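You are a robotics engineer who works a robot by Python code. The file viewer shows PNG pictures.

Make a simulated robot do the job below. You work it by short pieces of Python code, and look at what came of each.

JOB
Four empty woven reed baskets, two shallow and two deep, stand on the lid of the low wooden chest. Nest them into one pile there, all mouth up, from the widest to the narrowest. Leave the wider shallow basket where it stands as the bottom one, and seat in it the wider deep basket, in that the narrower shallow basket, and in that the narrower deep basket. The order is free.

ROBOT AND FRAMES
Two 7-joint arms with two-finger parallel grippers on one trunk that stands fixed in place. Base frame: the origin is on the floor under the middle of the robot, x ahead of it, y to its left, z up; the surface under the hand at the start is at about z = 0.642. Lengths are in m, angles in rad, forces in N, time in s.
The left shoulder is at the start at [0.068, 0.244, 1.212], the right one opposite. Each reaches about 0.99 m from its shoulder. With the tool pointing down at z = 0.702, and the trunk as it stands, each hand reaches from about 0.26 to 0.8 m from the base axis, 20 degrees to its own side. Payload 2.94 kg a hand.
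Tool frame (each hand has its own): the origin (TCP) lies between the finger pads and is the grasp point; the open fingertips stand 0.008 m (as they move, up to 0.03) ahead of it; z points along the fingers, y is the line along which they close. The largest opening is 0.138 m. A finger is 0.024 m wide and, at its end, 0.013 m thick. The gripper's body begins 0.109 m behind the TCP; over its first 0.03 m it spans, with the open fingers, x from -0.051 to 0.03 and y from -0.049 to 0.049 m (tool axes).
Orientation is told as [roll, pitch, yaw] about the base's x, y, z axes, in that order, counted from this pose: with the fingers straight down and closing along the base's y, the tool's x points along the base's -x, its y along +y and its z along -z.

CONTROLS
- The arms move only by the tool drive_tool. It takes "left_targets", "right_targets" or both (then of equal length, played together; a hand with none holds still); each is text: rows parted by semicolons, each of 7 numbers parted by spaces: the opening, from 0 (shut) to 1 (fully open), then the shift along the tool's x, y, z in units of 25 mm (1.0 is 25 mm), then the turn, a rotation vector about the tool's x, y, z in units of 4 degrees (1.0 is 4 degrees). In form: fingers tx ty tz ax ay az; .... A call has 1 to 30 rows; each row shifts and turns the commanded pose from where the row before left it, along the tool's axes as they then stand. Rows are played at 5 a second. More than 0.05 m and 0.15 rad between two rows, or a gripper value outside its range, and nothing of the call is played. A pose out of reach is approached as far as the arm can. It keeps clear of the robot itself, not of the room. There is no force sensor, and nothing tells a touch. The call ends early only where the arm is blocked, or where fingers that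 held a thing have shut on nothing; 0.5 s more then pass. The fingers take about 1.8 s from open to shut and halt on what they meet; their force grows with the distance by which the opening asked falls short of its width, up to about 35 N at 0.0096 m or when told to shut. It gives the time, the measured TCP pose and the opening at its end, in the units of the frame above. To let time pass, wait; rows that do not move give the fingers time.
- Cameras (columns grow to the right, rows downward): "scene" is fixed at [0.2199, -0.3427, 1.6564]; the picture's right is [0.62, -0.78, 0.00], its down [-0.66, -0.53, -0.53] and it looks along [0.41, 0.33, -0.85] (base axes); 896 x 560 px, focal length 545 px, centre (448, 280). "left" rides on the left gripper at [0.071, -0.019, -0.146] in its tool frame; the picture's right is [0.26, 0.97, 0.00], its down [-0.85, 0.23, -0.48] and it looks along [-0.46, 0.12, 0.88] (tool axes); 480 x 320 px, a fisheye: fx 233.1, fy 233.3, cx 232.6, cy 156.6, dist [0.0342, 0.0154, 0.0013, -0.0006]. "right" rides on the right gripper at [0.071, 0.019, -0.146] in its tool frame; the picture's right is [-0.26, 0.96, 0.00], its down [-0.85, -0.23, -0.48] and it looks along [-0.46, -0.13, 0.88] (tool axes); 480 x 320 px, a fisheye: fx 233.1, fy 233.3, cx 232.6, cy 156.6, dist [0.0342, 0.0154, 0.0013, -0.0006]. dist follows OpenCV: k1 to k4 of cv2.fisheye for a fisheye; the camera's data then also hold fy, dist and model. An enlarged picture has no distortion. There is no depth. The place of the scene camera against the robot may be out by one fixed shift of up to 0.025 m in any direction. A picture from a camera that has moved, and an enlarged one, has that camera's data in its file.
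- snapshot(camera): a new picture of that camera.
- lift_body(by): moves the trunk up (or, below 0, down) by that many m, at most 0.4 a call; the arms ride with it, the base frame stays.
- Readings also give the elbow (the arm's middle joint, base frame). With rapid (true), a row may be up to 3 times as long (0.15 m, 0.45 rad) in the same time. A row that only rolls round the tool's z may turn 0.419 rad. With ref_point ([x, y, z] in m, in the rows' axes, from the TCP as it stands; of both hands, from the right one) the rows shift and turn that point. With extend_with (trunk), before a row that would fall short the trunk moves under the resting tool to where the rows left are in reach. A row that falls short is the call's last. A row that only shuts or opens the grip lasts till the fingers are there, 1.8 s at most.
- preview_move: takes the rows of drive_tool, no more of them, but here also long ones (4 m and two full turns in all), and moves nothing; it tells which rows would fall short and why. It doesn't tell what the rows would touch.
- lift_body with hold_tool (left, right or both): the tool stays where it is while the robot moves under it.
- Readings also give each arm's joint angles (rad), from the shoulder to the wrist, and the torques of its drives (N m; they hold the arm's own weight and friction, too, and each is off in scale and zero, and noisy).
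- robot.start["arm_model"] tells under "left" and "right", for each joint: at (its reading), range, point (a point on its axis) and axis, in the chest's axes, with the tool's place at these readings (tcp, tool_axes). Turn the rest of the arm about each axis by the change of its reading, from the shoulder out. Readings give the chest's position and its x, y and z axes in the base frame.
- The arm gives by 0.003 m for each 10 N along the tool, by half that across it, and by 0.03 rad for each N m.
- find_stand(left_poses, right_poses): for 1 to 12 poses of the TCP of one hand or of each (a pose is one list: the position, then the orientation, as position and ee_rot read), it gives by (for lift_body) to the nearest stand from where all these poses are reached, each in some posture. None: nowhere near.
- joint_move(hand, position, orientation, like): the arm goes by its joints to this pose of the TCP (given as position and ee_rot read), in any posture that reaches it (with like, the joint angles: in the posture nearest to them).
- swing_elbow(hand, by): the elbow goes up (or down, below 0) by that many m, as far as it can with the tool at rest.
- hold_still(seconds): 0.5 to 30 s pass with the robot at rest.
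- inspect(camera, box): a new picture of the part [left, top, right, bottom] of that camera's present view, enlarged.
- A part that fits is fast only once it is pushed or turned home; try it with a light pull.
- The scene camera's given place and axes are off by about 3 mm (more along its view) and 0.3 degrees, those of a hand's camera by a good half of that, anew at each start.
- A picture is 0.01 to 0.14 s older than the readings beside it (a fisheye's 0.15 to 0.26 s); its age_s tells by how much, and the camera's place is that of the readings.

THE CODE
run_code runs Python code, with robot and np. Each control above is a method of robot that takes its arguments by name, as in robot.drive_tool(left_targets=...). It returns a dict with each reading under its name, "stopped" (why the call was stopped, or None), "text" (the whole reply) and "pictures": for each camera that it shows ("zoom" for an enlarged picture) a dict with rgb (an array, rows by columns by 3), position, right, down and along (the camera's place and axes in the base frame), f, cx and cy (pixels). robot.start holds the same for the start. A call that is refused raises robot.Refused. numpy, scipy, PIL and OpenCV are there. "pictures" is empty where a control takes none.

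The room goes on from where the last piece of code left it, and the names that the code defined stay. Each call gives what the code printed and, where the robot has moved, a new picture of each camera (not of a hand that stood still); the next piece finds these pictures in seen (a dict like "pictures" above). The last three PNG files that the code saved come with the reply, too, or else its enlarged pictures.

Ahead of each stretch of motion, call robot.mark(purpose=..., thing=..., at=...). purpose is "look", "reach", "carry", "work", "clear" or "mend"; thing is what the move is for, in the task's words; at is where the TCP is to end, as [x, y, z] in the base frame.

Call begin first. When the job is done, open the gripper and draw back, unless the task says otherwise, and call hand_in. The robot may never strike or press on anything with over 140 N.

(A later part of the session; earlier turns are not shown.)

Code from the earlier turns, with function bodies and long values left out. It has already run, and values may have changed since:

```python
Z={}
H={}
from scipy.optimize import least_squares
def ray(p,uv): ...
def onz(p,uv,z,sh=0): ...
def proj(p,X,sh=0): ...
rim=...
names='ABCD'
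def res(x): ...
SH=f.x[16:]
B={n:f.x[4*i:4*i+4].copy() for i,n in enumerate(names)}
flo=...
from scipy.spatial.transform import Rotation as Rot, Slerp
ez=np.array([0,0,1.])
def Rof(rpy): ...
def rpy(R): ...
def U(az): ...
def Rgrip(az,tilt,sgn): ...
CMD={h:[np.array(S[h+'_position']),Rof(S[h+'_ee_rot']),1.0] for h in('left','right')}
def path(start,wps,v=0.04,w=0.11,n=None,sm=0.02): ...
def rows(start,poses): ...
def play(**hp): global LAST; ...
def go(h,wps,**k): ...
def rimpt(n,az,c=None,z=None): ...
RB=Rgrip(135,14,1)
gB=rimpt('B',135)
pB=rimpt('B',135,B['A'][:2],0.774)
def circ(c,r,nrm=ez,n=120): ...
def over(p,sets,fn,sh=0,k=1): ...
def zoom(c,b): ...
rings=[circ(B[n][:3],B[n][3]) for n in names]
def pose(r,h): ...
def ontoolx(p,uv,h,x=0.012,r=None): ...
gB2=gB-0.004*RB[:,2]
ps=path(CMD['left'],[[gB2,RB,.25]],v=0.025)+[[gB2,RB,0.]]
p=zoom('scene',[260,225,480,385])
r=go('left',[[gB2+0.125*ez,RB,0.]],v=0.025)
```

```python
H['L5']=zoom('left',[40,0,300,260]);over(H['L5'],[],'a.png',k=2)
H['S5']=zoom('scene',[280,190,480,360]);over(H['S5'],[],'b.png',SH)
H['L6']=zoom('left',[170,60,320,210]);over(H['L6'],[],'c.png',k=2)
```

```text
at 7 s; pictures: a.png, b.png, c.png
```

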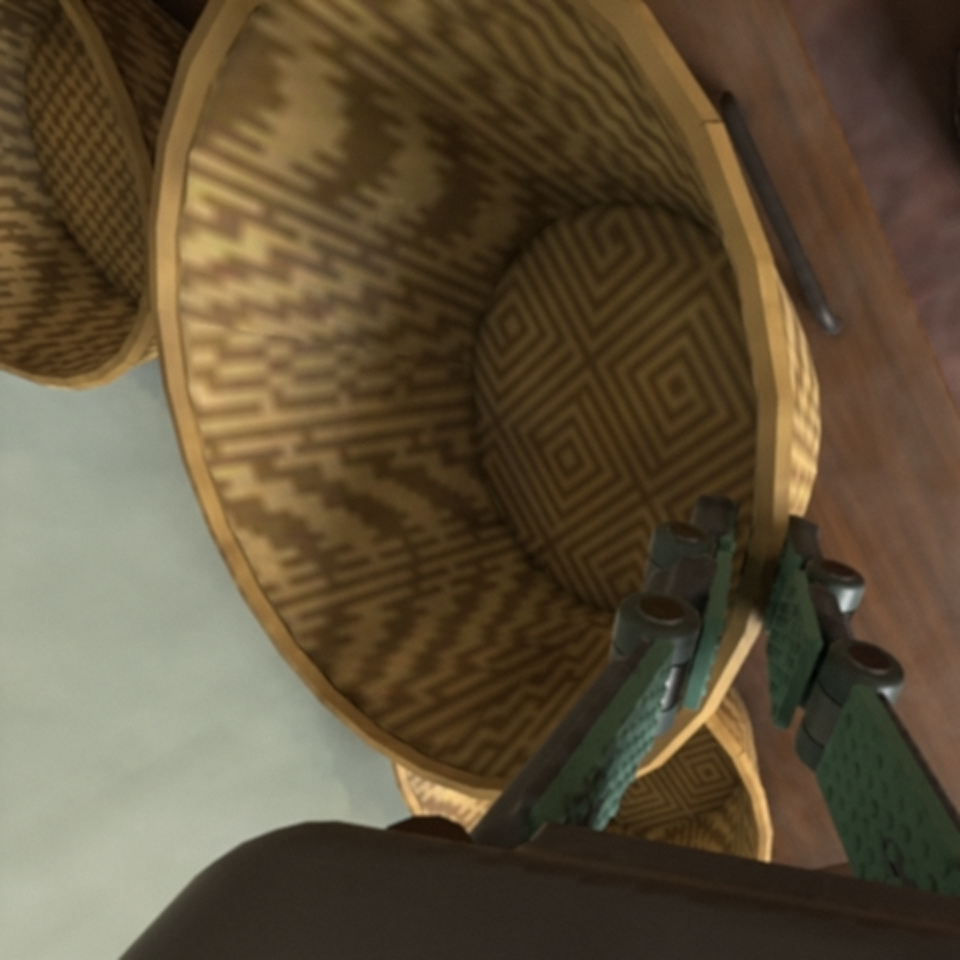

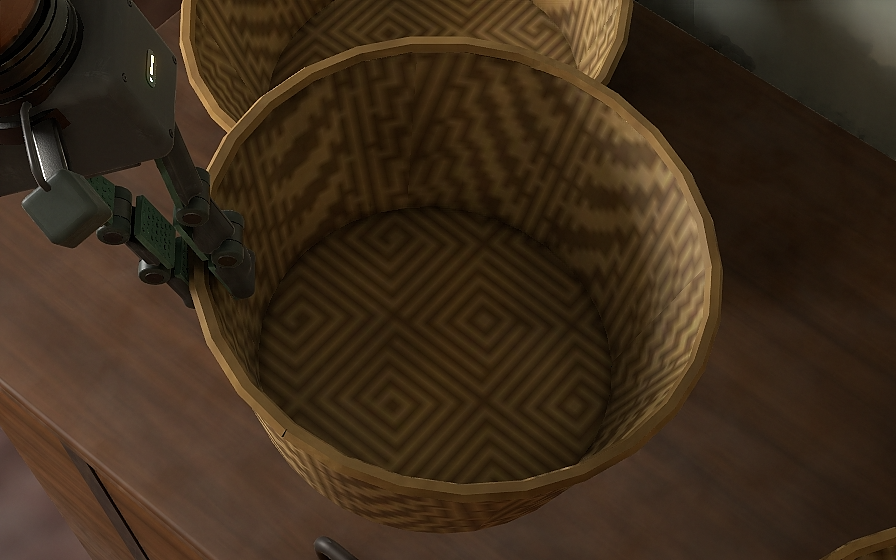

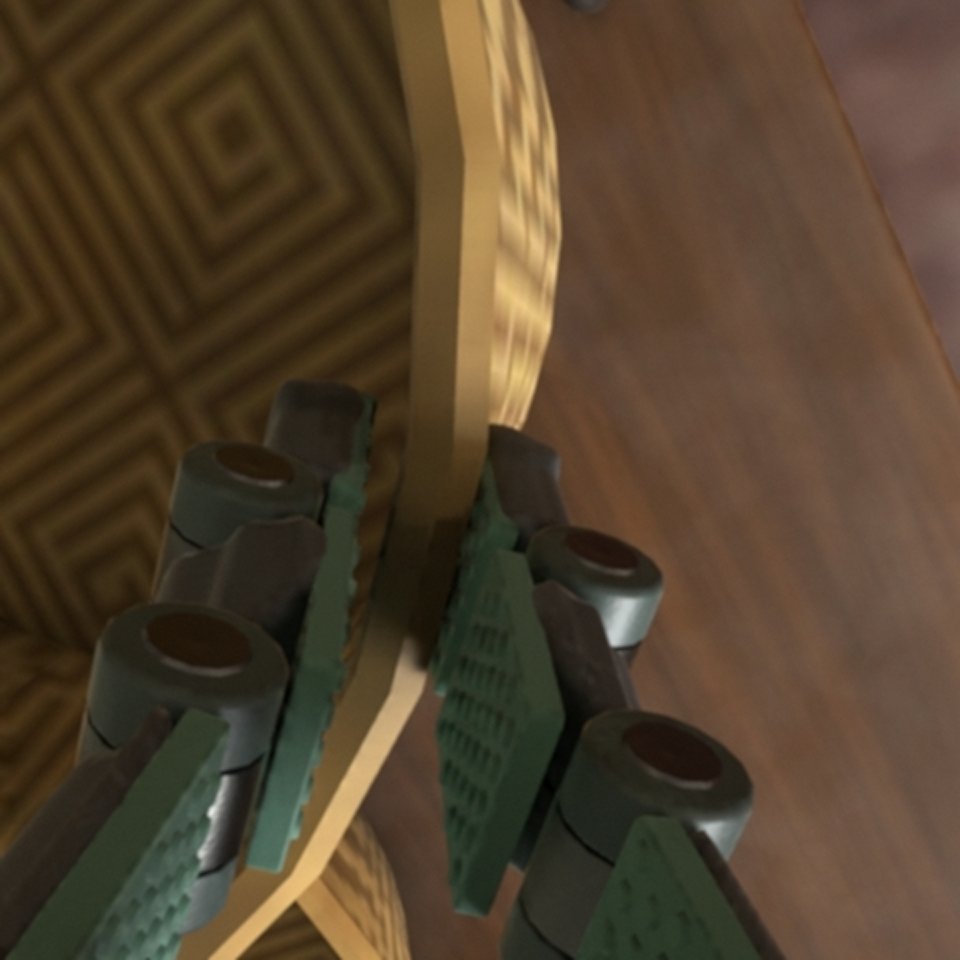

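```python
def onplane(p,uv,c,n,sh=0):
    d=ray(p,uv);o=p['position']+sh
    return o+d*(((c-o)@n)/(d@n))[:,None]
FL=dict(A=(0.090,0.1115),B=(0.123,0.1045),C=(0.091,0.097),D=(0.123,0.0896))
def fitpose(nm,rimobs,floobs,c0):
    R=B[nm][3];h,rf=FL[nm]
    def rs(x):
        n=np.array([x[3],x[4],1]);n/=np.linalg.norm(n);c=x[:3];o=[]
        for p,s,uv in rimobs: o+=list(np.linalg.norm(onplane(p,uv,c,n,SH*s)-c,axis=1)-R)
        for p,s,uv in floobs: o+=list(np.linalg.norm(onplane(p,uv,c-h*n,n,SH*s)-(c-h*n),axis=1)-rf)
        return np.array(o)*1000
    f=least_squares(rs,[*c0,0,0],loss='soft_l1');n=np.array([f.x[3],f.x[4],1]);n/=np.linalg.norm(n)
    print(nm,'c',f.x[:3].round(4),'n',n.round(3),'tilt',np.degrees(np.arccos(n[2])).round(1),'az',np.degrees(np.arctan2(n[1],n[0])).round(0),'rms',np.std(f.fun).round(2))
    return f.x[:3],n
cB,nB=fitpose('B',[(H['L5'],0,np.array([(210,0),(175,80),(153,170),(148,260),(160,370),(188,480),(232,580),(290,665),(360,738),(430,780),(480,790),(660,765),(708,720),(755,640),(788,500),(790,400),(775,260),(725,120),(655,20)])/2),
 (H['S5'],1,[(430,36),(350,47),(280,83),(228,133),(207,345),(250,405),(300,455),(370,482),(450,494),(560,485),(635,450),(690,392),(718,325),(722,265),(705,200),(662,135),(605,87),(540,53)])],
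 [(H['S5'],1,[(420,207),(350,220),(295,258),(265,310),(259,360),(490,218),(550,252),(595,305),(612,370),(603,425)]),
  (H['L5'],0,np.array([(630,203),(560,222),(505,280),(476,360),(482,450),(520,535),(580,595),(700,222)])/2)],[.57,.07,.87])
```

```text
B c [0.5702 0.0807 0.8661] n [ 0.102 -0.194  0.976] tilt 12.7 az -62.0 rms 2.16
at 7 s; pictures: none, as the robot has not moved
```

```python
ro=[(H['L5'],0,np.array([(210,0),(175,80),(153,170),(148,260),(160,370),(188,480),(232,580),(290,665),(360,738),(430,780),(480,790),(660,765),(708,720),(755,640),(788,500),(790,400),(775,260),(725,120),(655,20)])/2),
 (H['S5'],1,[(430,36),(350,47),(280,83),(228,133),(207,345),(250,405),(300,455),(370,482),(450,494),(560,485),(635,450),(690,392),(718,325),(722,265),(705,200),(662,135),(605,87),(540,53)])]
fo=[(H['L5'],0,np.array([(630,203),(560,222),(505,280),(476,360),(482,450),(520,535),(580,595),(700,222)])/2),(H['S5'],1,[(420,207),(350,220),(295,258),(265,310),(259,360),(490,218),(550,252),(595,305),(612,370),(603,425)])]
c1,n1=fitpose('B',ro[:1],fo[:1],cB);c2,n2=fitpose('B',ro[1:],fo[1:],cB);fitpose('B',ro,[],cB)
def bk(nm,c,n): return [circ(c,B[nm][3],n),circ(c-FL[nm][0]*n,FL[nm][1],n)]
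over(zoom('left',[40,0,300,260]),bk('B',cB,nB),'a.png',k=2)
over(zoom('scene',[280,190,480,360]),bk('B',cB,nB),'b.png',SH)
```

```text
B c [0.5703 0.0808 0.8658] n [ 0.098 -0.194  0.976] tilt 12.6 az -63.0 rms 2.8
B c [0.5698 0.0799 0.8679] n [ 0.111 -0.19   0.976] tilt 12.7 az -60.0 rms 1.01
B c [0.5707 0.0809 0.8653] n [ 0.095 -0.19   0.977] tilt 12.3 az -63.0 rms 1.09
at 7 s; pictures: a.png, b.png
```

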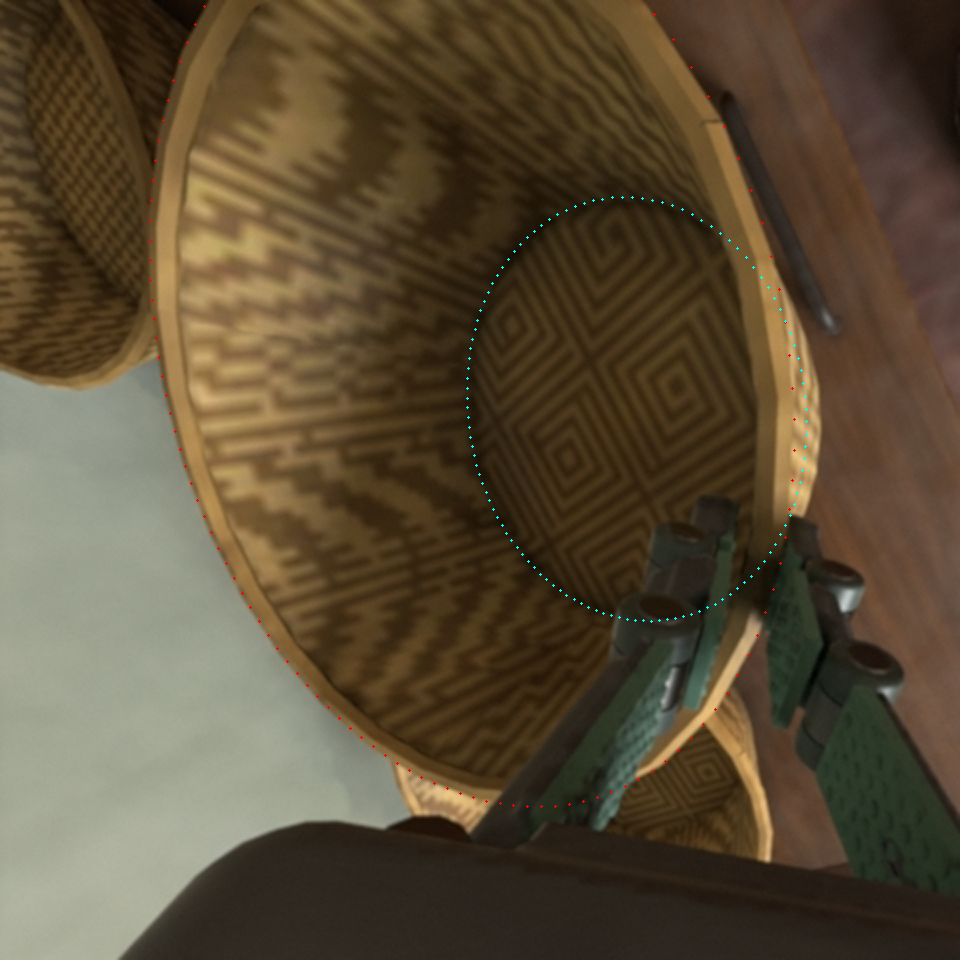

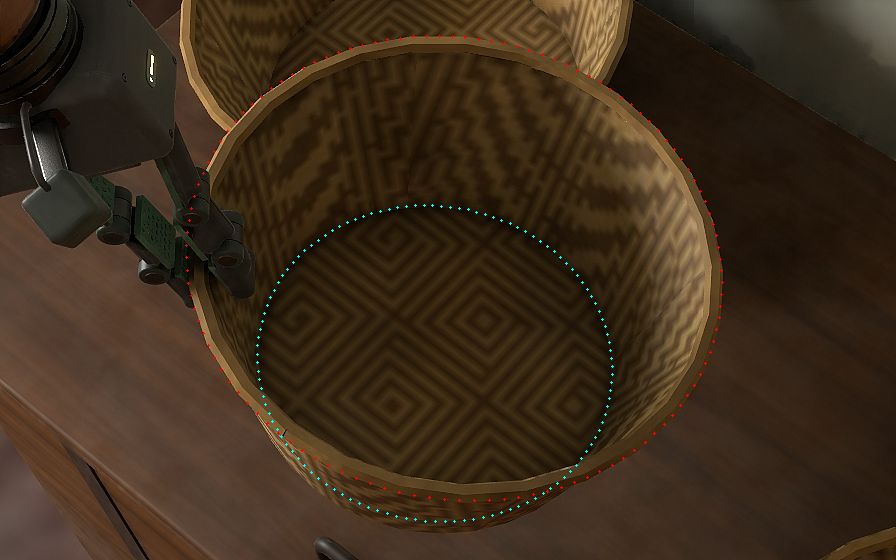

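```python
def align(a,b):
    ax=np.cross(a,b);s=np.linalg.norm(ax)
    return Rot.from_rotvec(ax/s*np.arctan2(s,a@b)).as_matrix() if s>1e-9 else np.eye(3)
def held(h,c,n,c_to,n_to=ez,yaw=0,g=0.):
    Q=align(ez,np.array(n_to))@Rot.from_euler('z',yaw,degrees=True).as_matrix()@align(n,ez)
    return [np.array(c_to)+Q@(CMD[h][0]-c),Q@CMD[h][1],g]
cA=np.array([0.7517,0.311])
w1=held('left',cB,nB,[0.592,0.103,0.905]);w2=held('left',cB,nB,[*cA,0.895]);w3=held('left',cB,nB,[*cA,0.774])
print(w1[0],w2[0],w3[0],rpy(w3[1]))
t=robot.preview_move(left_targets=rows(CMD['left'],[w1,w2,w3]))['text'];print(t)
if t.startswith('every'):
    robot.mark(purpose='carry',thing='the wider deep basket',at=w3[0].tolist())
    r=go('left',[w1,w2],v=0.03,w=0.08)
    H['L7']=zoom('left',[20,0,300,280]);over(H['L7'],bk('B',np.r_[cA,.895],ez)+[rings[0]],'a.png',k=2)
    H['S7']=zoom('scene',[270,75,470,265]);over(H['S7'],bk('B',np.r_[cA,.895],ez)+[rings[0]],'b.png',SH)
```

```text
[0.49200204 0.19482607 0.90866837] [0.65170204 0.40282607 0.89866837] [0.65170204 0.40282607 0.77766837] [-0.45603816  0.06496833  0.77849333]
every row is in reach
left t 10.1 pos [0.6529, 0.4042, 0.8981] err mm [ 1.2  1.4 -0.6] deg [ 0.32 -0.08  0.13] grip 0.0133 stopped None
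  q [0.784, 1.234, -0.675, 1.265, -1.421, 1.206, -2.292] tq [17.03, 14.96, 13.51, 0.24, 1.78, -0.33, 0.07] elbow [0.2447, 0.5696, 1.128]
at 10 s; pictures: scene, left, a.png, b.png
```

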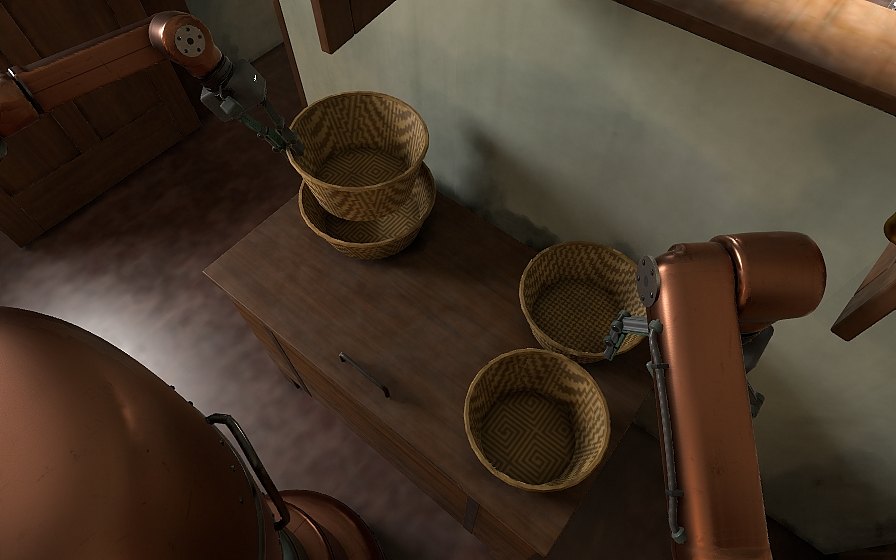

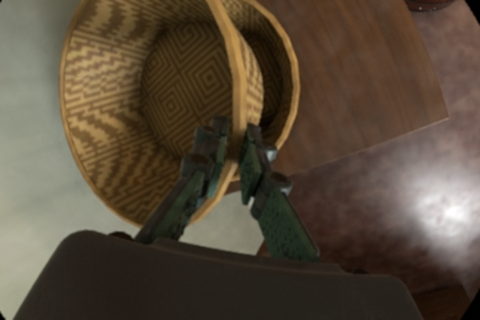

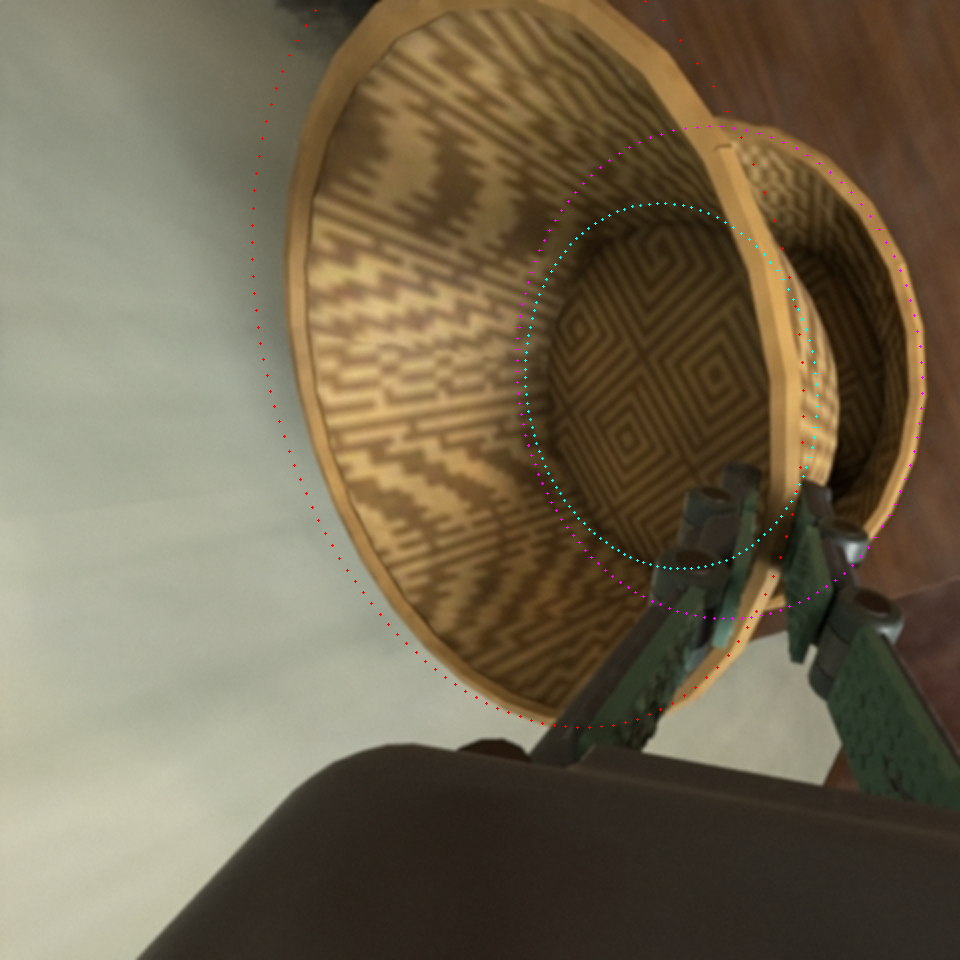

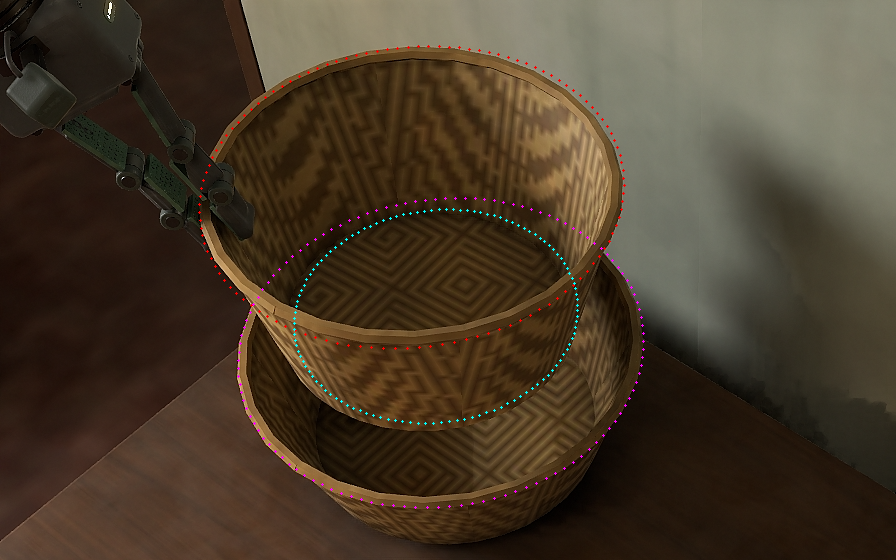

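```python
cB,nB=fitpose('B',[(H['L7'],0,np.array([(378,0),(328,65),(298,150),(284,250),(290,360),(313,460),(350,550),(400,625),(460,685),(520,718),(550,725),(700,697),(745,640),(778,560),(800,470),(800,380),(780,260),(738,145),(670,50),(610,0)])/2),
 (H['S7'],1,[(415,46),(350,54),(290,77),(243,112),(215,150),(203,240),(228,285),(272,320),(335,340),(400,341),(470,330),(535,306),(585,265),(615,218),(622,170),(605,122),(560,82),(490,54)])],
 [(H['S7'],1,[(440,214),(380,223),(330,250),(302,290),(500,222),(548,250)])],np.r_[cA,.89])
rim['A']+=[(H['L7'],0,np.array([(720,117),(775,128),(830,158),(875,203),(908,262),(925,330),(926,400),(912,470),(885,520)])/2),
 (H['S7'],1,[(245,325),(236,375),(250,425),(290,472),(355,500),(425,506),(500,496),(565,468),(615,425),(641,370),(638,310),(615,265)]),
 (H['S3'],1,[(512,33),(445,40),(385,69),(338,108),(311,155),(305,205),(320,255),(360,298),(415,322),(580,44),(635,70),(672,110),(689,160),(680,215),(648,265)])]
rim['B']+=[(H['L3'],0,np.array([(168,0),(135,70),(119,170),(124,270),(150,380),(200,475),(270,560),(350,622),(440,663),(620,650),(690,590),(730,520),(750,430),(752,350),(738,255),(700,160),(645,70),(585,0)])/2)]
f=least_squares(res,np.r_[np.concatenate([B[n] for n in names]),SH],loss='soft_l1');print(f.x[:16].reshape(4,4).round(4),f.x[16:],np.std(f.fun))
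```

```text
B c [0.7554 0.3171 0.8893] n [ 0.02  -0.011  1.   ] tilt 1.3 az -28.0 rms 2.25
[[ 0.7493  0.3108  0.7394  0.1532]
 [ 0.5689  0.0716  0.7709  0.1423]
 [ 0.8249 -0.2101  0.7347  0.134 ]
 [ 0.5492 -0.2694  0.7684  0.1233]] [0.00865899 0.0094433  0.01247912] 1.5889817020294086
at 10 s; pictures: none, as the robot has not moved
```

```python
def tube_d(o,d,c,n,R):
    # signed distance of rays from the centre circle (+ outside)
    X=circ(c,R,n,720)-o
    al=X@d.T;D2=(X**2).sum(1)[:,None]-al**2
    dm=np.sqrt(np.maximum(D2.min(0),0))
    # refine: local line-line distance
    i=D2.argmin(0);T=X[(i+1)%720]-X[i-1];N=np.cross(T,d);N/=np.linalg.norm(N,axis=1,keepdims=True)
    rad=X[i]+o-c;N*=np.sign((N*rad).sum(1))[:,None]
    return -(X[i]*N).sum(1)
def camof(p):
    if abs(p['position'][2]-1.6564)<1e-3: return 0
    return p['hand']
for k in H:
    if k[0]=='L':H[k]['hand']=1
    if k[0]=='R':H[k]['hand']=2
def fix(p,E):
    e=E[camof(p)];M=np.stack([p['right'],p['down'],p['along']],1)
    M2=M@Rot.from_rotvec(e[3:]).as_matrix();q=dict(p)
    q['position']=p['position']+(e[:3] if camof(p)==0 else M@e[:3]);q['right'],q['down'],q['along']=M2.T
    return q
OBS=[]  # (pose key, basket, kind, picture, uv)
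for n in names:
    for p,s,uv in rim[n]: OBS.append((n+'0',n,'rim',p,uv))
    OBS.append((n+'0',n,'flo',Z[n],flo[n]))
for p,s,uv in ro: OBS.append(('B1','B','rim',p,uv))
OBS.append(('B1','B','flo',fo[1][0],fo[1][2]))
OBS+=[('B2','B','rim',H['L7'],np.array([(378,0),(328,65),(298,150),(284,250),(290,360),(313,460),(350,550),(400,625),(460,685),(520,718),(550,725),(700,697),(745,640),(778,560),(800,470),(800,380),(780,260),(738,145),(670,50),(610,0)])/2),
('B2','B','rim',H['S7'],[(415,46),(350,54),(290,77),(243,112),(215,150),(203,240),(228,285),(272,320),(335,340),(400,341),(470,330),(535,306),(585,265),(615,218),(622,170),(605,122),(560,82),(490,54)]),
('B2','B','flo',H['S7'],[(440,214),(380,223),(330,250),(302,290),(500,222),(548,250)])]
PO={n+'0':np.r_[B[n][:3],0,0] for n in names};PO['B1']=np.r_[c1,n1[:2]];PO['B2']=np.r_[cB,0,0]
GE={n:np.array([B[n][3]-.005,*FL[n]]) for n in names}
E=np.zeros((3,6));E[0,:3]=SH
def nrm(x): n=np.array([x[3],x[4],1]);return n/np.linalg.norm(n)
def obsres(ob,x,g,E):
    _,_,kind,p,uv=ob;q=fix(p,E);n=nrm(x);c=x[:3]
    if kind=='rim': return (tube_d(q['position'],ray(q,uv),c,n,g[0])-0.0047)*1000
    if kind=='in': return (tube_d(q['position'],ray(q,uv),c,n,g[0])+0.0047)*1000
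    if kind=='mid': return (tube_d(q['position'],ray(q,uv),c,n,g[0]))*1000
    return tube_d(q['position'],ray(q,uv),c-g[1]*n,n,g[2])*700
def bundle():
    global E
    ks=list(PO)
    def un(v): return v[:18].reshape(3,6),dict(zip(names,v[18:30].reshape(4,3))),dict(zip(ks,v[30:].reshape(-1,5)))
    def rs(v):
        E,G,P=un(v);o=[obsres(ob,P[ob[0]],G[ob[1]],E) for ob in OBS]
        o+=[E[0,:3]/.015,E[0,3:]/.004,E[1:,:3].ravel()/.0012,E[1:,3:].ravel()/.002]
        for n in names: o+=[P[n+'0'][3:]*3000,[(P[n+'0'][2]-G[n][1]-0.646)/.002]]
        return np.concatenate(o)
    f=least_squares(rs,np.r_[E.ravel(),np.concatenate([GE[n] for n in names]),np.concatenate([PO[k] for k in ks])],loss='soft_l1',x_scale=.01,max_nfev=30)
    E,G,P=un(f.x);GE.update(G);PO.update(P);print('rms',np.std(f.fun).round(2));print(E.round(4))
    for n in names: print(n,GE[n].round(4))
    for k in ks: print(k,PO[k].round(4))
bundle()
```

```text
rms 1.08
[[ 0.0151  0.0081  0.0052 -0.0016 -0.006   0.0039]
 [-0.0016 -0.0009 -0.0003  0.0005  0.0024  0.0003]
 [ 0.0015 -0.0055  0.0001  0.0008  0.0009 -0.0019]]
A [0.1469 0.0922 0.1117]
B [0.136  0.1246 0.1041]
C [0.1267 0.0916 0.0962]
D [0.1169 0.1235 0.0887]
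A0 [0.7469 0.309  0.7383 0.     0.    ]
B0 [0.567  0.0713 0.771  0.     0.    ]
C0 [ 0.8167 -0.2088  0.738  -0.      0.    ]
D0 [ 0.5467 -0.2673  0.769  -0.      0.    ]
B1 [ 0.5691  0.0801  0.8657  0.1128 -0.2035]
B2 [ 0.7539  0.3156  0.8888  0.027  -0.0112]
at 10 s; pictures: none, as the robot has not moved
```

```python
cA=np.array([0.748,0.310])
w=held('left',PO['B2'][:3]-[.001,.001,0],nrm(PO['B2']),[*cA,0.777])
wm=[w[0]+0.05*ez,w[1],0.]
robot.mark(purpose='carry',thing='the wider deep basket',at=w[0].tolist())
r=go('left',[wm,w],v=0.018)
def bk(nm,c,n=ez): c=np.array(c);return [circ(c,GE[nm][0],n),circ(c-GE[nm][1]*n,GE[nm][2],n)]
def ov(p,sets,fn,k=1): over(fix(p,E),sets,fn,0,k)
def zoom(c,b):
    p=robot.inspect(camera=c,box=b)['pictures']['zoom'];p['hand']=dict(scene=0,left=1,right=2)[c];return p
sets=bk('B',[*cA,.777])+bk('A',PO['A0'][:3])[:1]
H['L8']=zoom('left',[20,0,300,280]);ov(H['L8'],sets,'a.png',2)
H['S8']=zoom('scene',[275,120,455,270]);ov(H['S8'],sets,'b.png')
```

```text
left t 12.4 pos [0.6486, 0.3984, 0.7831] err mm [ 2.   0.1 -0.1] deg [-0.14 -0.27 -0.15] grip 0.0133 stopped None
  q [0.651, 1.114, -0.698, 1.182, -1.447, 1.026, -2.417] tq [16.41, 15.08, 11.48, 1.99, 1.42, -0.3, 0.06] elbow [0.2337, 0.55, 1.0708]
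at 12 s; pictures: scene, left, a.png, b.png
```

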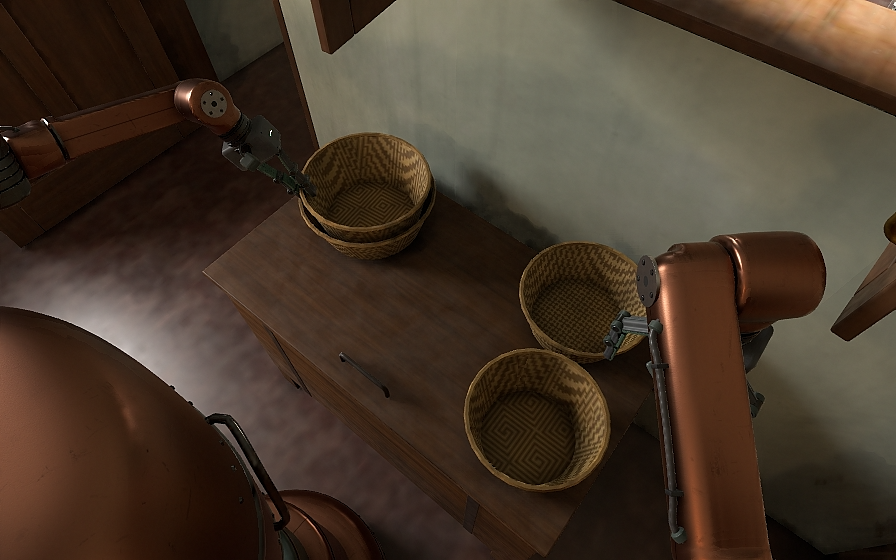

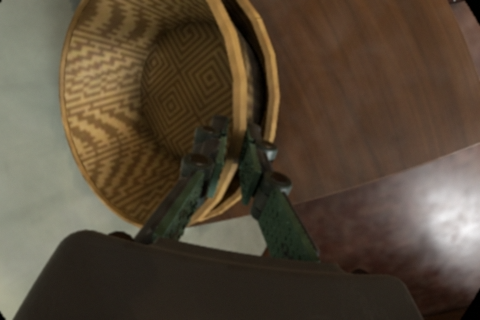

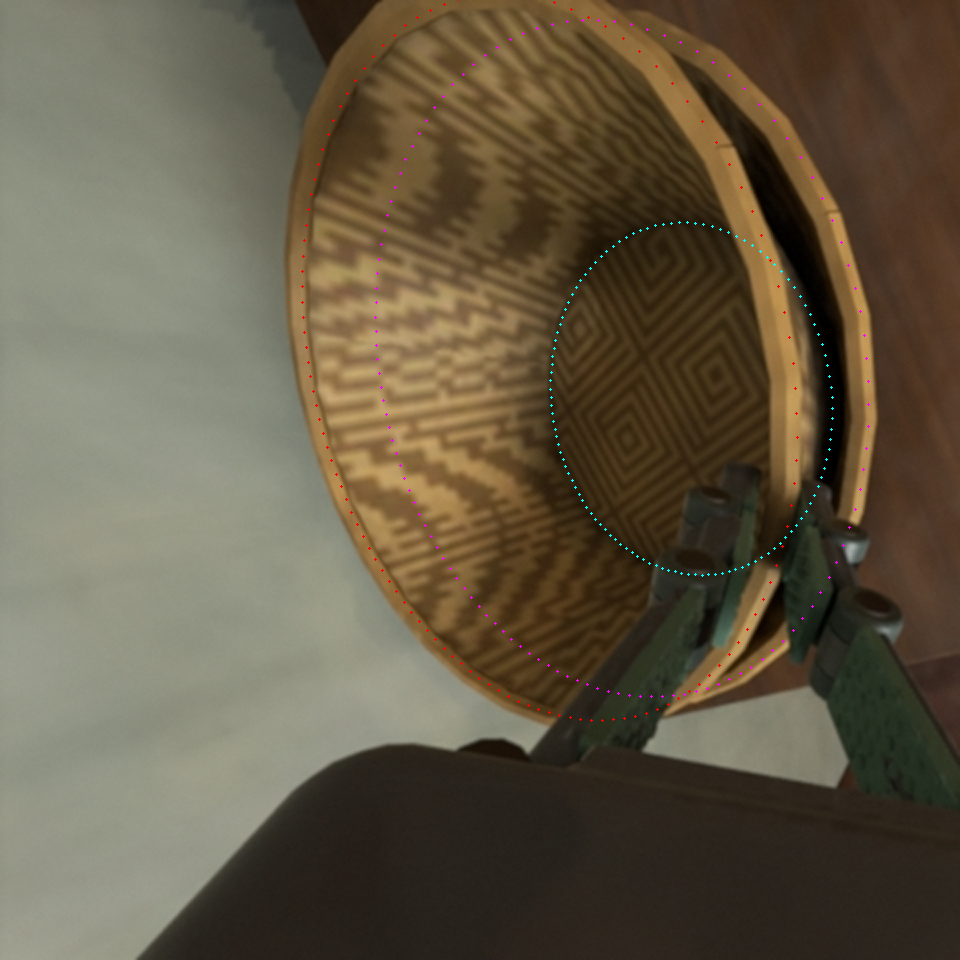

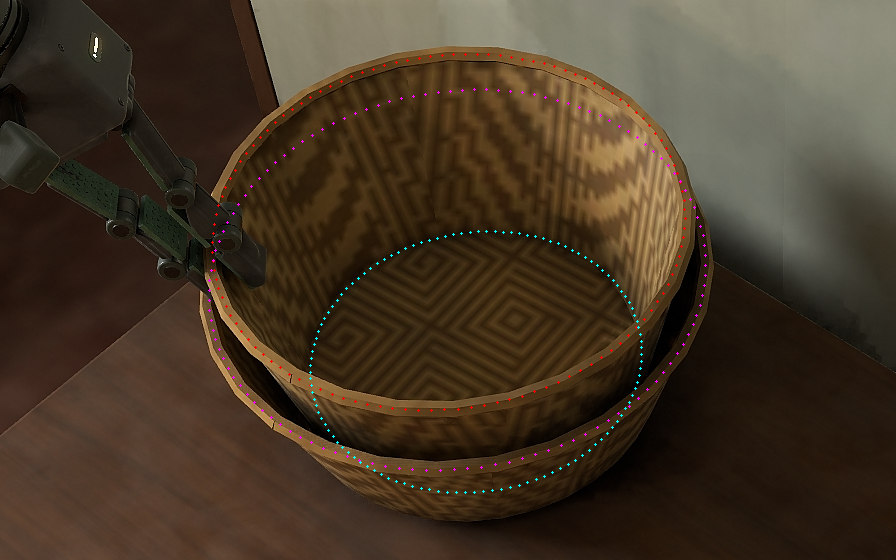

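```python
p0,Rl,_=CMD['left']
park=np.array([0.53,0.56,0.93])
robot.mark(purpose='clear',thing='the wider deep basket',at=park.tolist())
ps=[[p0,Rl,.16]]+path([p0,Rl,.16],[[p0-0.05*Rl[:,2],Rl,.26],[park,Rl,.36]],v=0.032)
r=play(left=ps)
H['S9']=zoom('scene',[275,120,455,270]);ov(H['S9'],sets,'b.png')
```

```text
left t 15.3 pos [0.5318, 0.5601, 0.9299] err mm [ 1.8  0.1 -0.1] deg [-0.02 -0.23 -0.33] grip 0.0493 stopped None
  q [0.271, 1.583, -0.401, 1.325, -1.035, 1.161, -2.679] tq [11.14, 22.65, 12.3, -1.52, 1.49, -0.03, 0.14] elbow [0.1108, 0.6193, 1.1948]
at 15 s; pictures: scene, left, b.png
```

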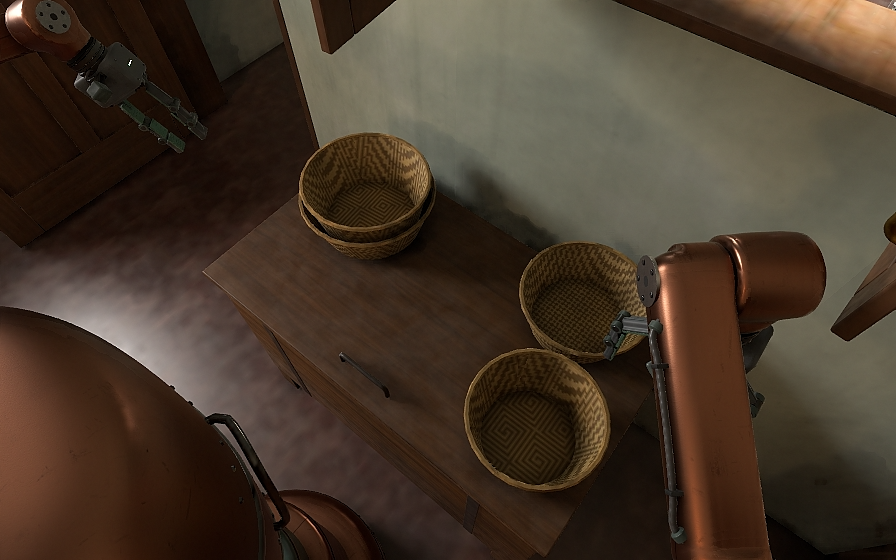

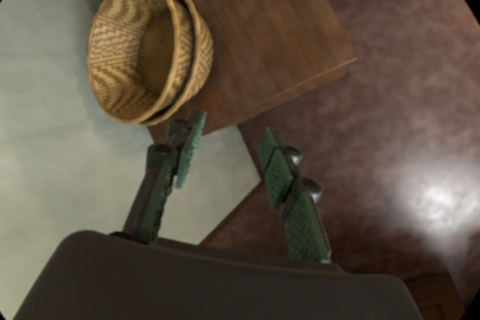

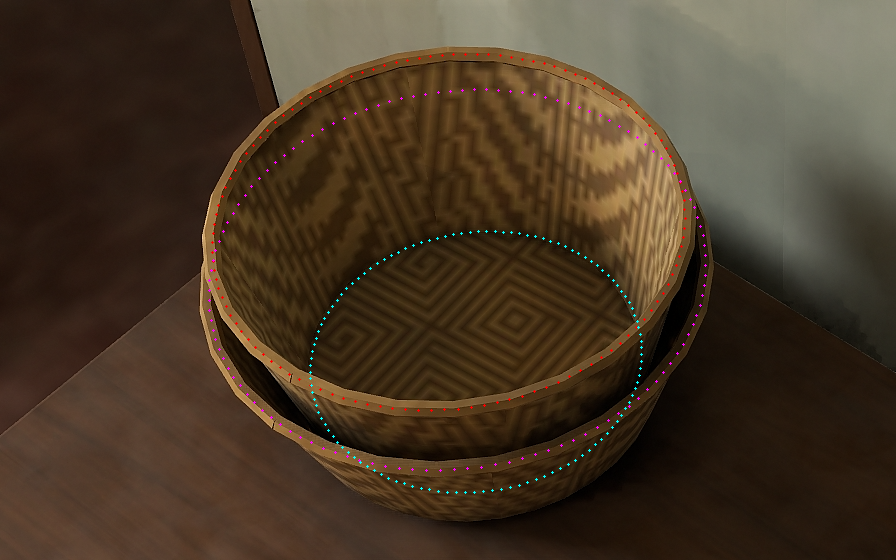

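```python
def azof(p,uv,c):
    P=onz(fix(p,E),uv,c[2])-c;return np.degrees(np.arctan2(P[:,1],P[:,0])).round(1)%360,np.hypot(P[:,0],P[:,1]).round(4)
print('D',azof(H['r1'],[(207,77),(248,191),(314,293),(405,384),(512,451),(632,493),(755,507),(880,494)],PO['D0'][:3]))
print('B seam',azof(Z['B'],[(263,430)],PO['B0'][:3]),azof(H['L3'],np.array([(700,160),(752,355),(750,440),(730,522)])/2,PO['B0'][:3]))
H['c1']=zoom('scene',[512,280,622,370]);ov(H['c1'],[[PO['C0'][:3]+(GE['C'][0]+.008)*U(a) for a in range(0,360,15)]],'a.png')
def rp(k,az): return PO[k][:3]+GE[k[0]][0]*U(az)
for azp in (200,215,232):
    RC=Rgrip(232.5,30,-1);gC=rp('C0',232.5)-0.006*RC[:,2];RC2=Rgrip(azp,27,-1);pC=np.r_[cA,0.815]+GE['C'][0]*U(azp)
    print(azp,robot.preview_move(right_targets=rows(CMD['right'],[[gC-0.06*RC[:,2],RC,.35],[gC,RC,.35],[gC+.17*ez,RC,.35],[pC+.1*ez,RC2,.35],[pC,RC2,.35]]))['text'])
```

```text
D (array([140.9, 154.1, 166.9, 180.2, 193. , 206. , 218.8, 232. ]), array([0.1219, 0.122 , 0.1219, 0.122 , 0.1219, 0.1219, 0.122 , 0.1226]))
B seam (array([180.6]), array([0.1414])) (array([180.3, 155.7, 143.7, 130. ]), array([0.1405, 0.1407, 0.1411, 0.1417]))
200 every row is in reach
215 every row is in reach
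232 every row is in reach
at 15 s; pictures: scene, a.png
```

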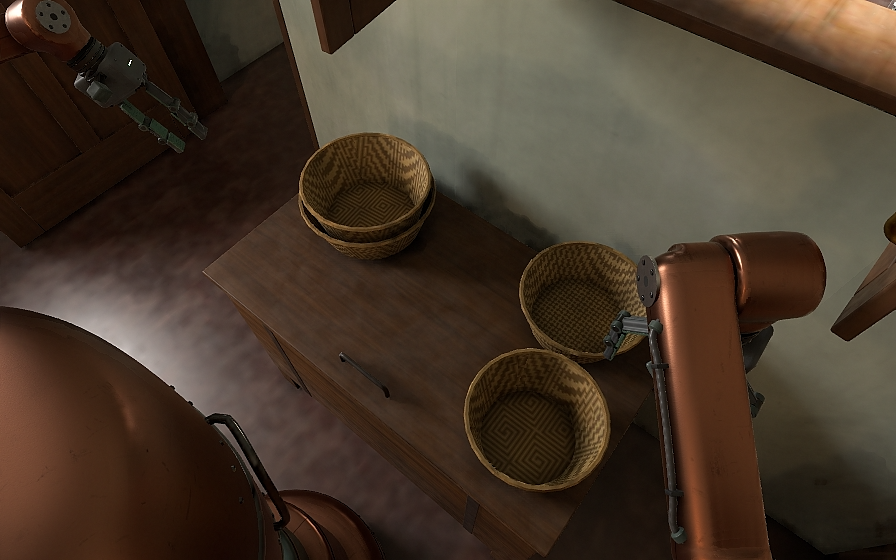

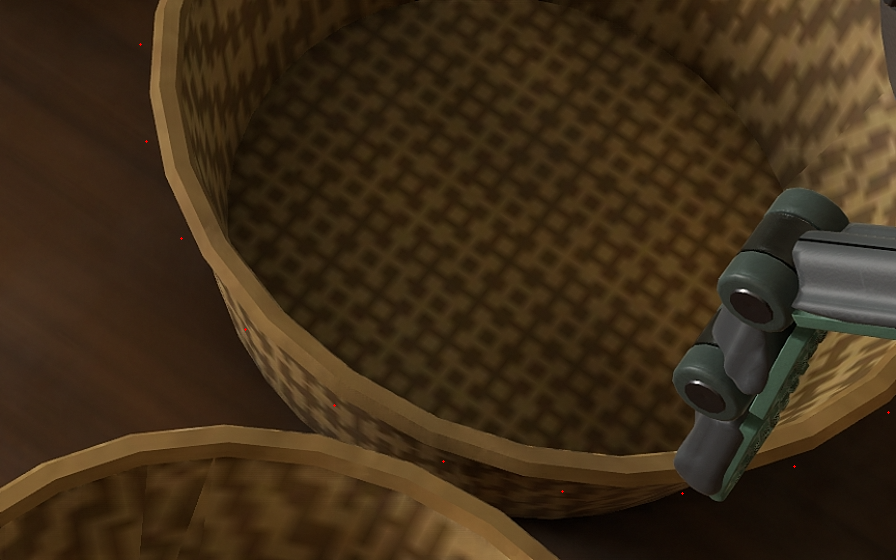

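```python
RC=Rgrip(234,31,-1);gC=rp('C0',234)-0.006*RC[:,2]
robot.mark(purpose='reach',thing='the narrower shallow basket',at=gC.tolist())
r=go('right',[[gC-0.06*RC[:,2],RC,.36]])
H['R2']=zoom('right',[180,0,460,280]);ov(H['R2'],bk('C',PO['C0'][:3])+[[gC]]+bk('D',PO['D0'][:3])[:1],'a.png',2)
```

```text
right t 17.8 pos [0.723, -0.3394, 0.7949] err mm [ 0.7 -0.5  0.4] deg [-0.14  0.1  -0.04] grip 0.0496 stopped None
  q [0.724, 0.834, -0.492, 1.353, 1.307, -1.213, 0.942] tq [22.99, 14.79, 9.66, 5.58, -0.78, 0.52, -0.13] elbow [0.2873, -0.486, 1.0192]
at 18 s; pictures: scene, right, a.png
```

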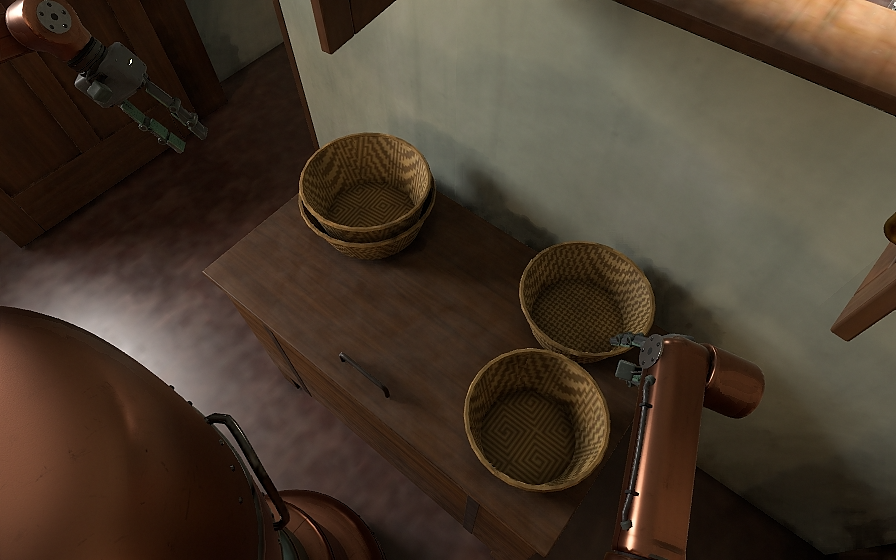

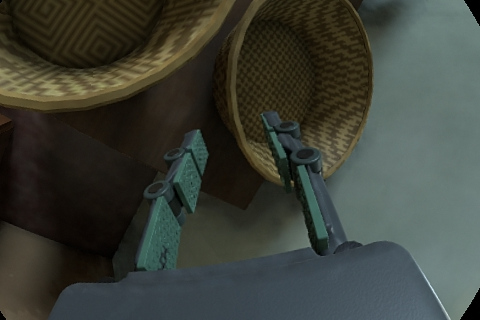

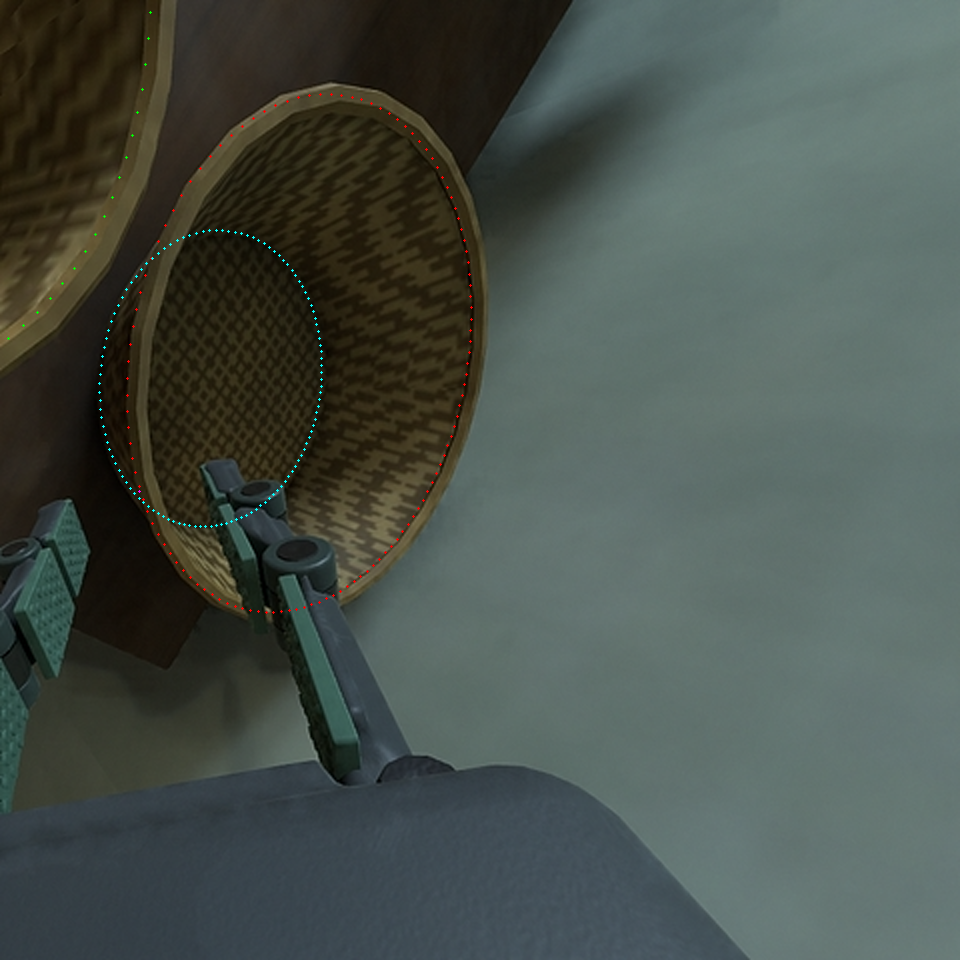

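```python
H['Rf']=dict(seen['right'],hand=2)
OBS+=[('C0','C','rim',H['R2'],np.array([(331,83),(280,95),(230,130),(187,186),(156,257),(136,335),(132,412),(141,480),(160,540),(190,583),(225,609),(365,590),(410,545),(450,480),(478,400),(489,315),(482,230),(457,163),(420,115),(378,90)])/2),
('D0','D','rim',H['R2'],np.array([(176,0),(171,85),(147,185),(108,268),(60,328),(0,375)])/2),
('D0','D','rim',H['Rf'],[(0,105),(40,111),(80,109),(130,96),(180,67),(215,33)])]
def bundle():
    global E
    ks=list(PO)
    def un(v): return v[:18].reshape(3,6),dict(zip(names,v[18:30].reshape(4,3))),dict(zip(ks,v[30:].reshape(-1,5)))
    def wt(ob):
        p=ob[3];d=np.linalg.norm(p['position']-PO[ob[0]][:3]);return 1/np.hypot(0.8,1500*d/p['f'])
    W=[wt(ob) for ob in OBS]
    def rs(v):
        E,G,P=un(v);o=np.concatenate([w*obsres(ob,P[ob[0]],G[ob[1]],E) for w,ob in zip(W,OBS)])
        o=[np.sign(o)*np.sqrt(2*(np.sqrt(1+o*o)-1))]
        o+=[E[0,:3]/.015,E[0,3:]/.004,E[1:,:3].ravel()/.001,E[1:,3:].ravel()/.002]
        for n in names: o+=[P[n+'0'][3:]*3000,[(P[n+'0'][2]-G[n][1]-0.646)/.002]]
        return np.concatenate(o)
    f=least_squares(rs,np.r_[E.ravel(),np.concatenate([GE[n] for n in names]),np.concatenate([PO[k] for k in ks])],x_scale=.01,max_nfev=15,diff_step=None)
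    E,G,P=un(f.x);GE.update(G);PO.update(P);print('rms',np.std(f.fun).round(2));print(E.round(4))
    for n in names: print(n,GE[n].round(4))
    for k in ks: print(k,PO[k].round(4))
bundle()
ov(H['R2'],bk('C',PO['C0'][:3])+[[gC]]+bk('D',PO['D0'][:3])[:1],'a.png',2)
H['L9']=zoom('left',[80,0,220,130]);ov(H['L9'],sets,'b.png',2)
```

```text
rms 0.62
[[ 0.0129  0.006   0.0098 -0.0001 -0.004   0.0002]
 [-0.0014  0.0001 -0.0005 -0.0006 -0.0002 -0.0011]
 [-0.0009 -0.0011 -0.0003  0.0012 -0.0001 -0.0015]]
A [0.1478 0.0927 0.1125]
B [0.1372 0.1241 0.1046]
C [0.1274 0.0926 0.0969]
D [0.1177 0.1231 0.0893]
A0 [ 0.7493  0.3095  0.7386 -0.      0.    ]
B0 [0.5694 0.0704 0.7699 0.     0.    ]
C0 [ 0.8211 -0.2109  0.7393 -0.      0.    ]
D0 [ 0.5493 -0.2701  0.7689 -0.      0.    ]
B1 [ 0.5711  0.0802  0.8651  0.1102 -0.2006]
B2 [ 0.7561  0.3172  0.889   0.0244 -0.0038]
at 18 s; pictures: a.png, b.png
```

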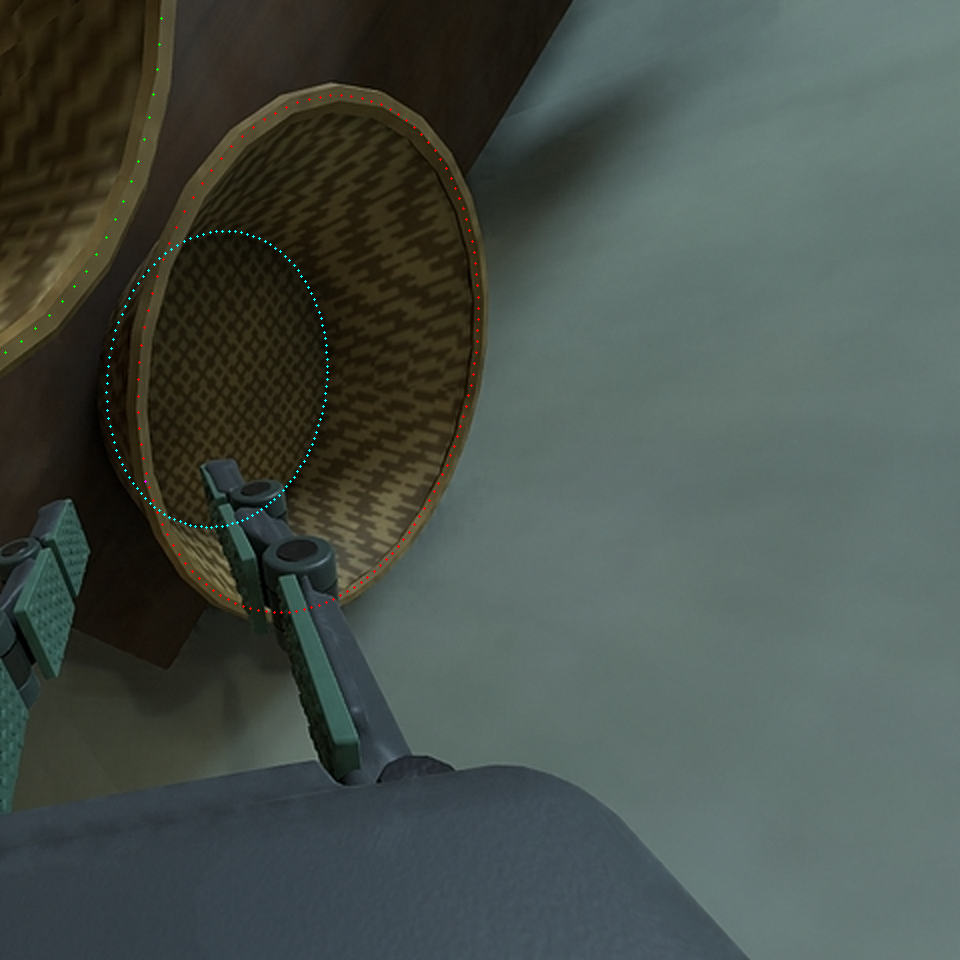

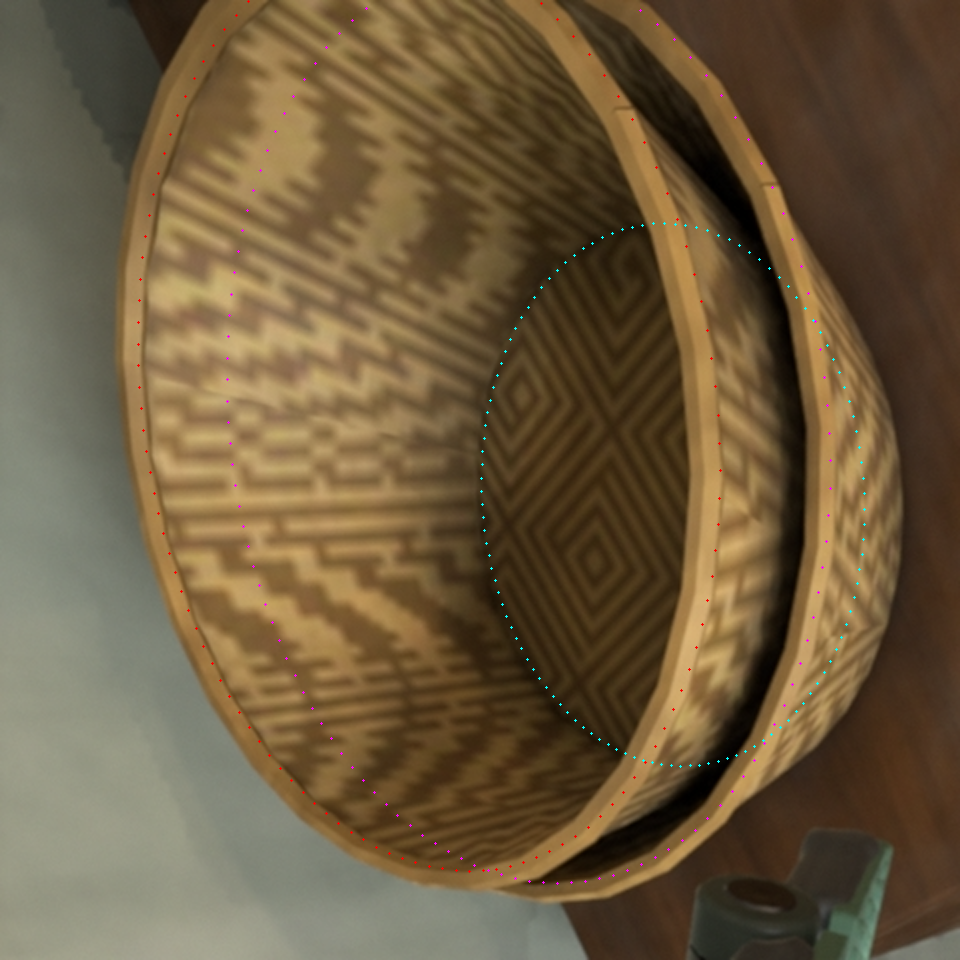

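```python
gC=rp('C0',234)-0.001*U(234)-0.0055*RC[:,2]
robot.mark(purpose='reach',thing='the narrower shallow basket',at=gC.tolist())
r=play(right=path(CMD['right'],[[gC,RC,.26]],v=0.025)+[[gC,RC,0.]])
H['R3']=zoom('right',[160,60,310,210]);ov(H['R3'],bk('C',PO['C0'][:3]),'a.png',2)
```

```text
right t 21.0 pos [0.7446, -0.3159, 0.7436] err mm [-0.6 -0.4 -0.4] deg [-0.39  0.35  0.13] grip 0.0087 stopped None
  q [0.78, 0.714, -0.545, 1.155, 1.269, -1.148, 0.862] tq [26.33, 14.25, 9.36, 6.55, -0.6, 0.57, -0.21] elbow [0.3126, -0.4422, 1.006]
at 21 s; pictures: scene, right, a.png
```

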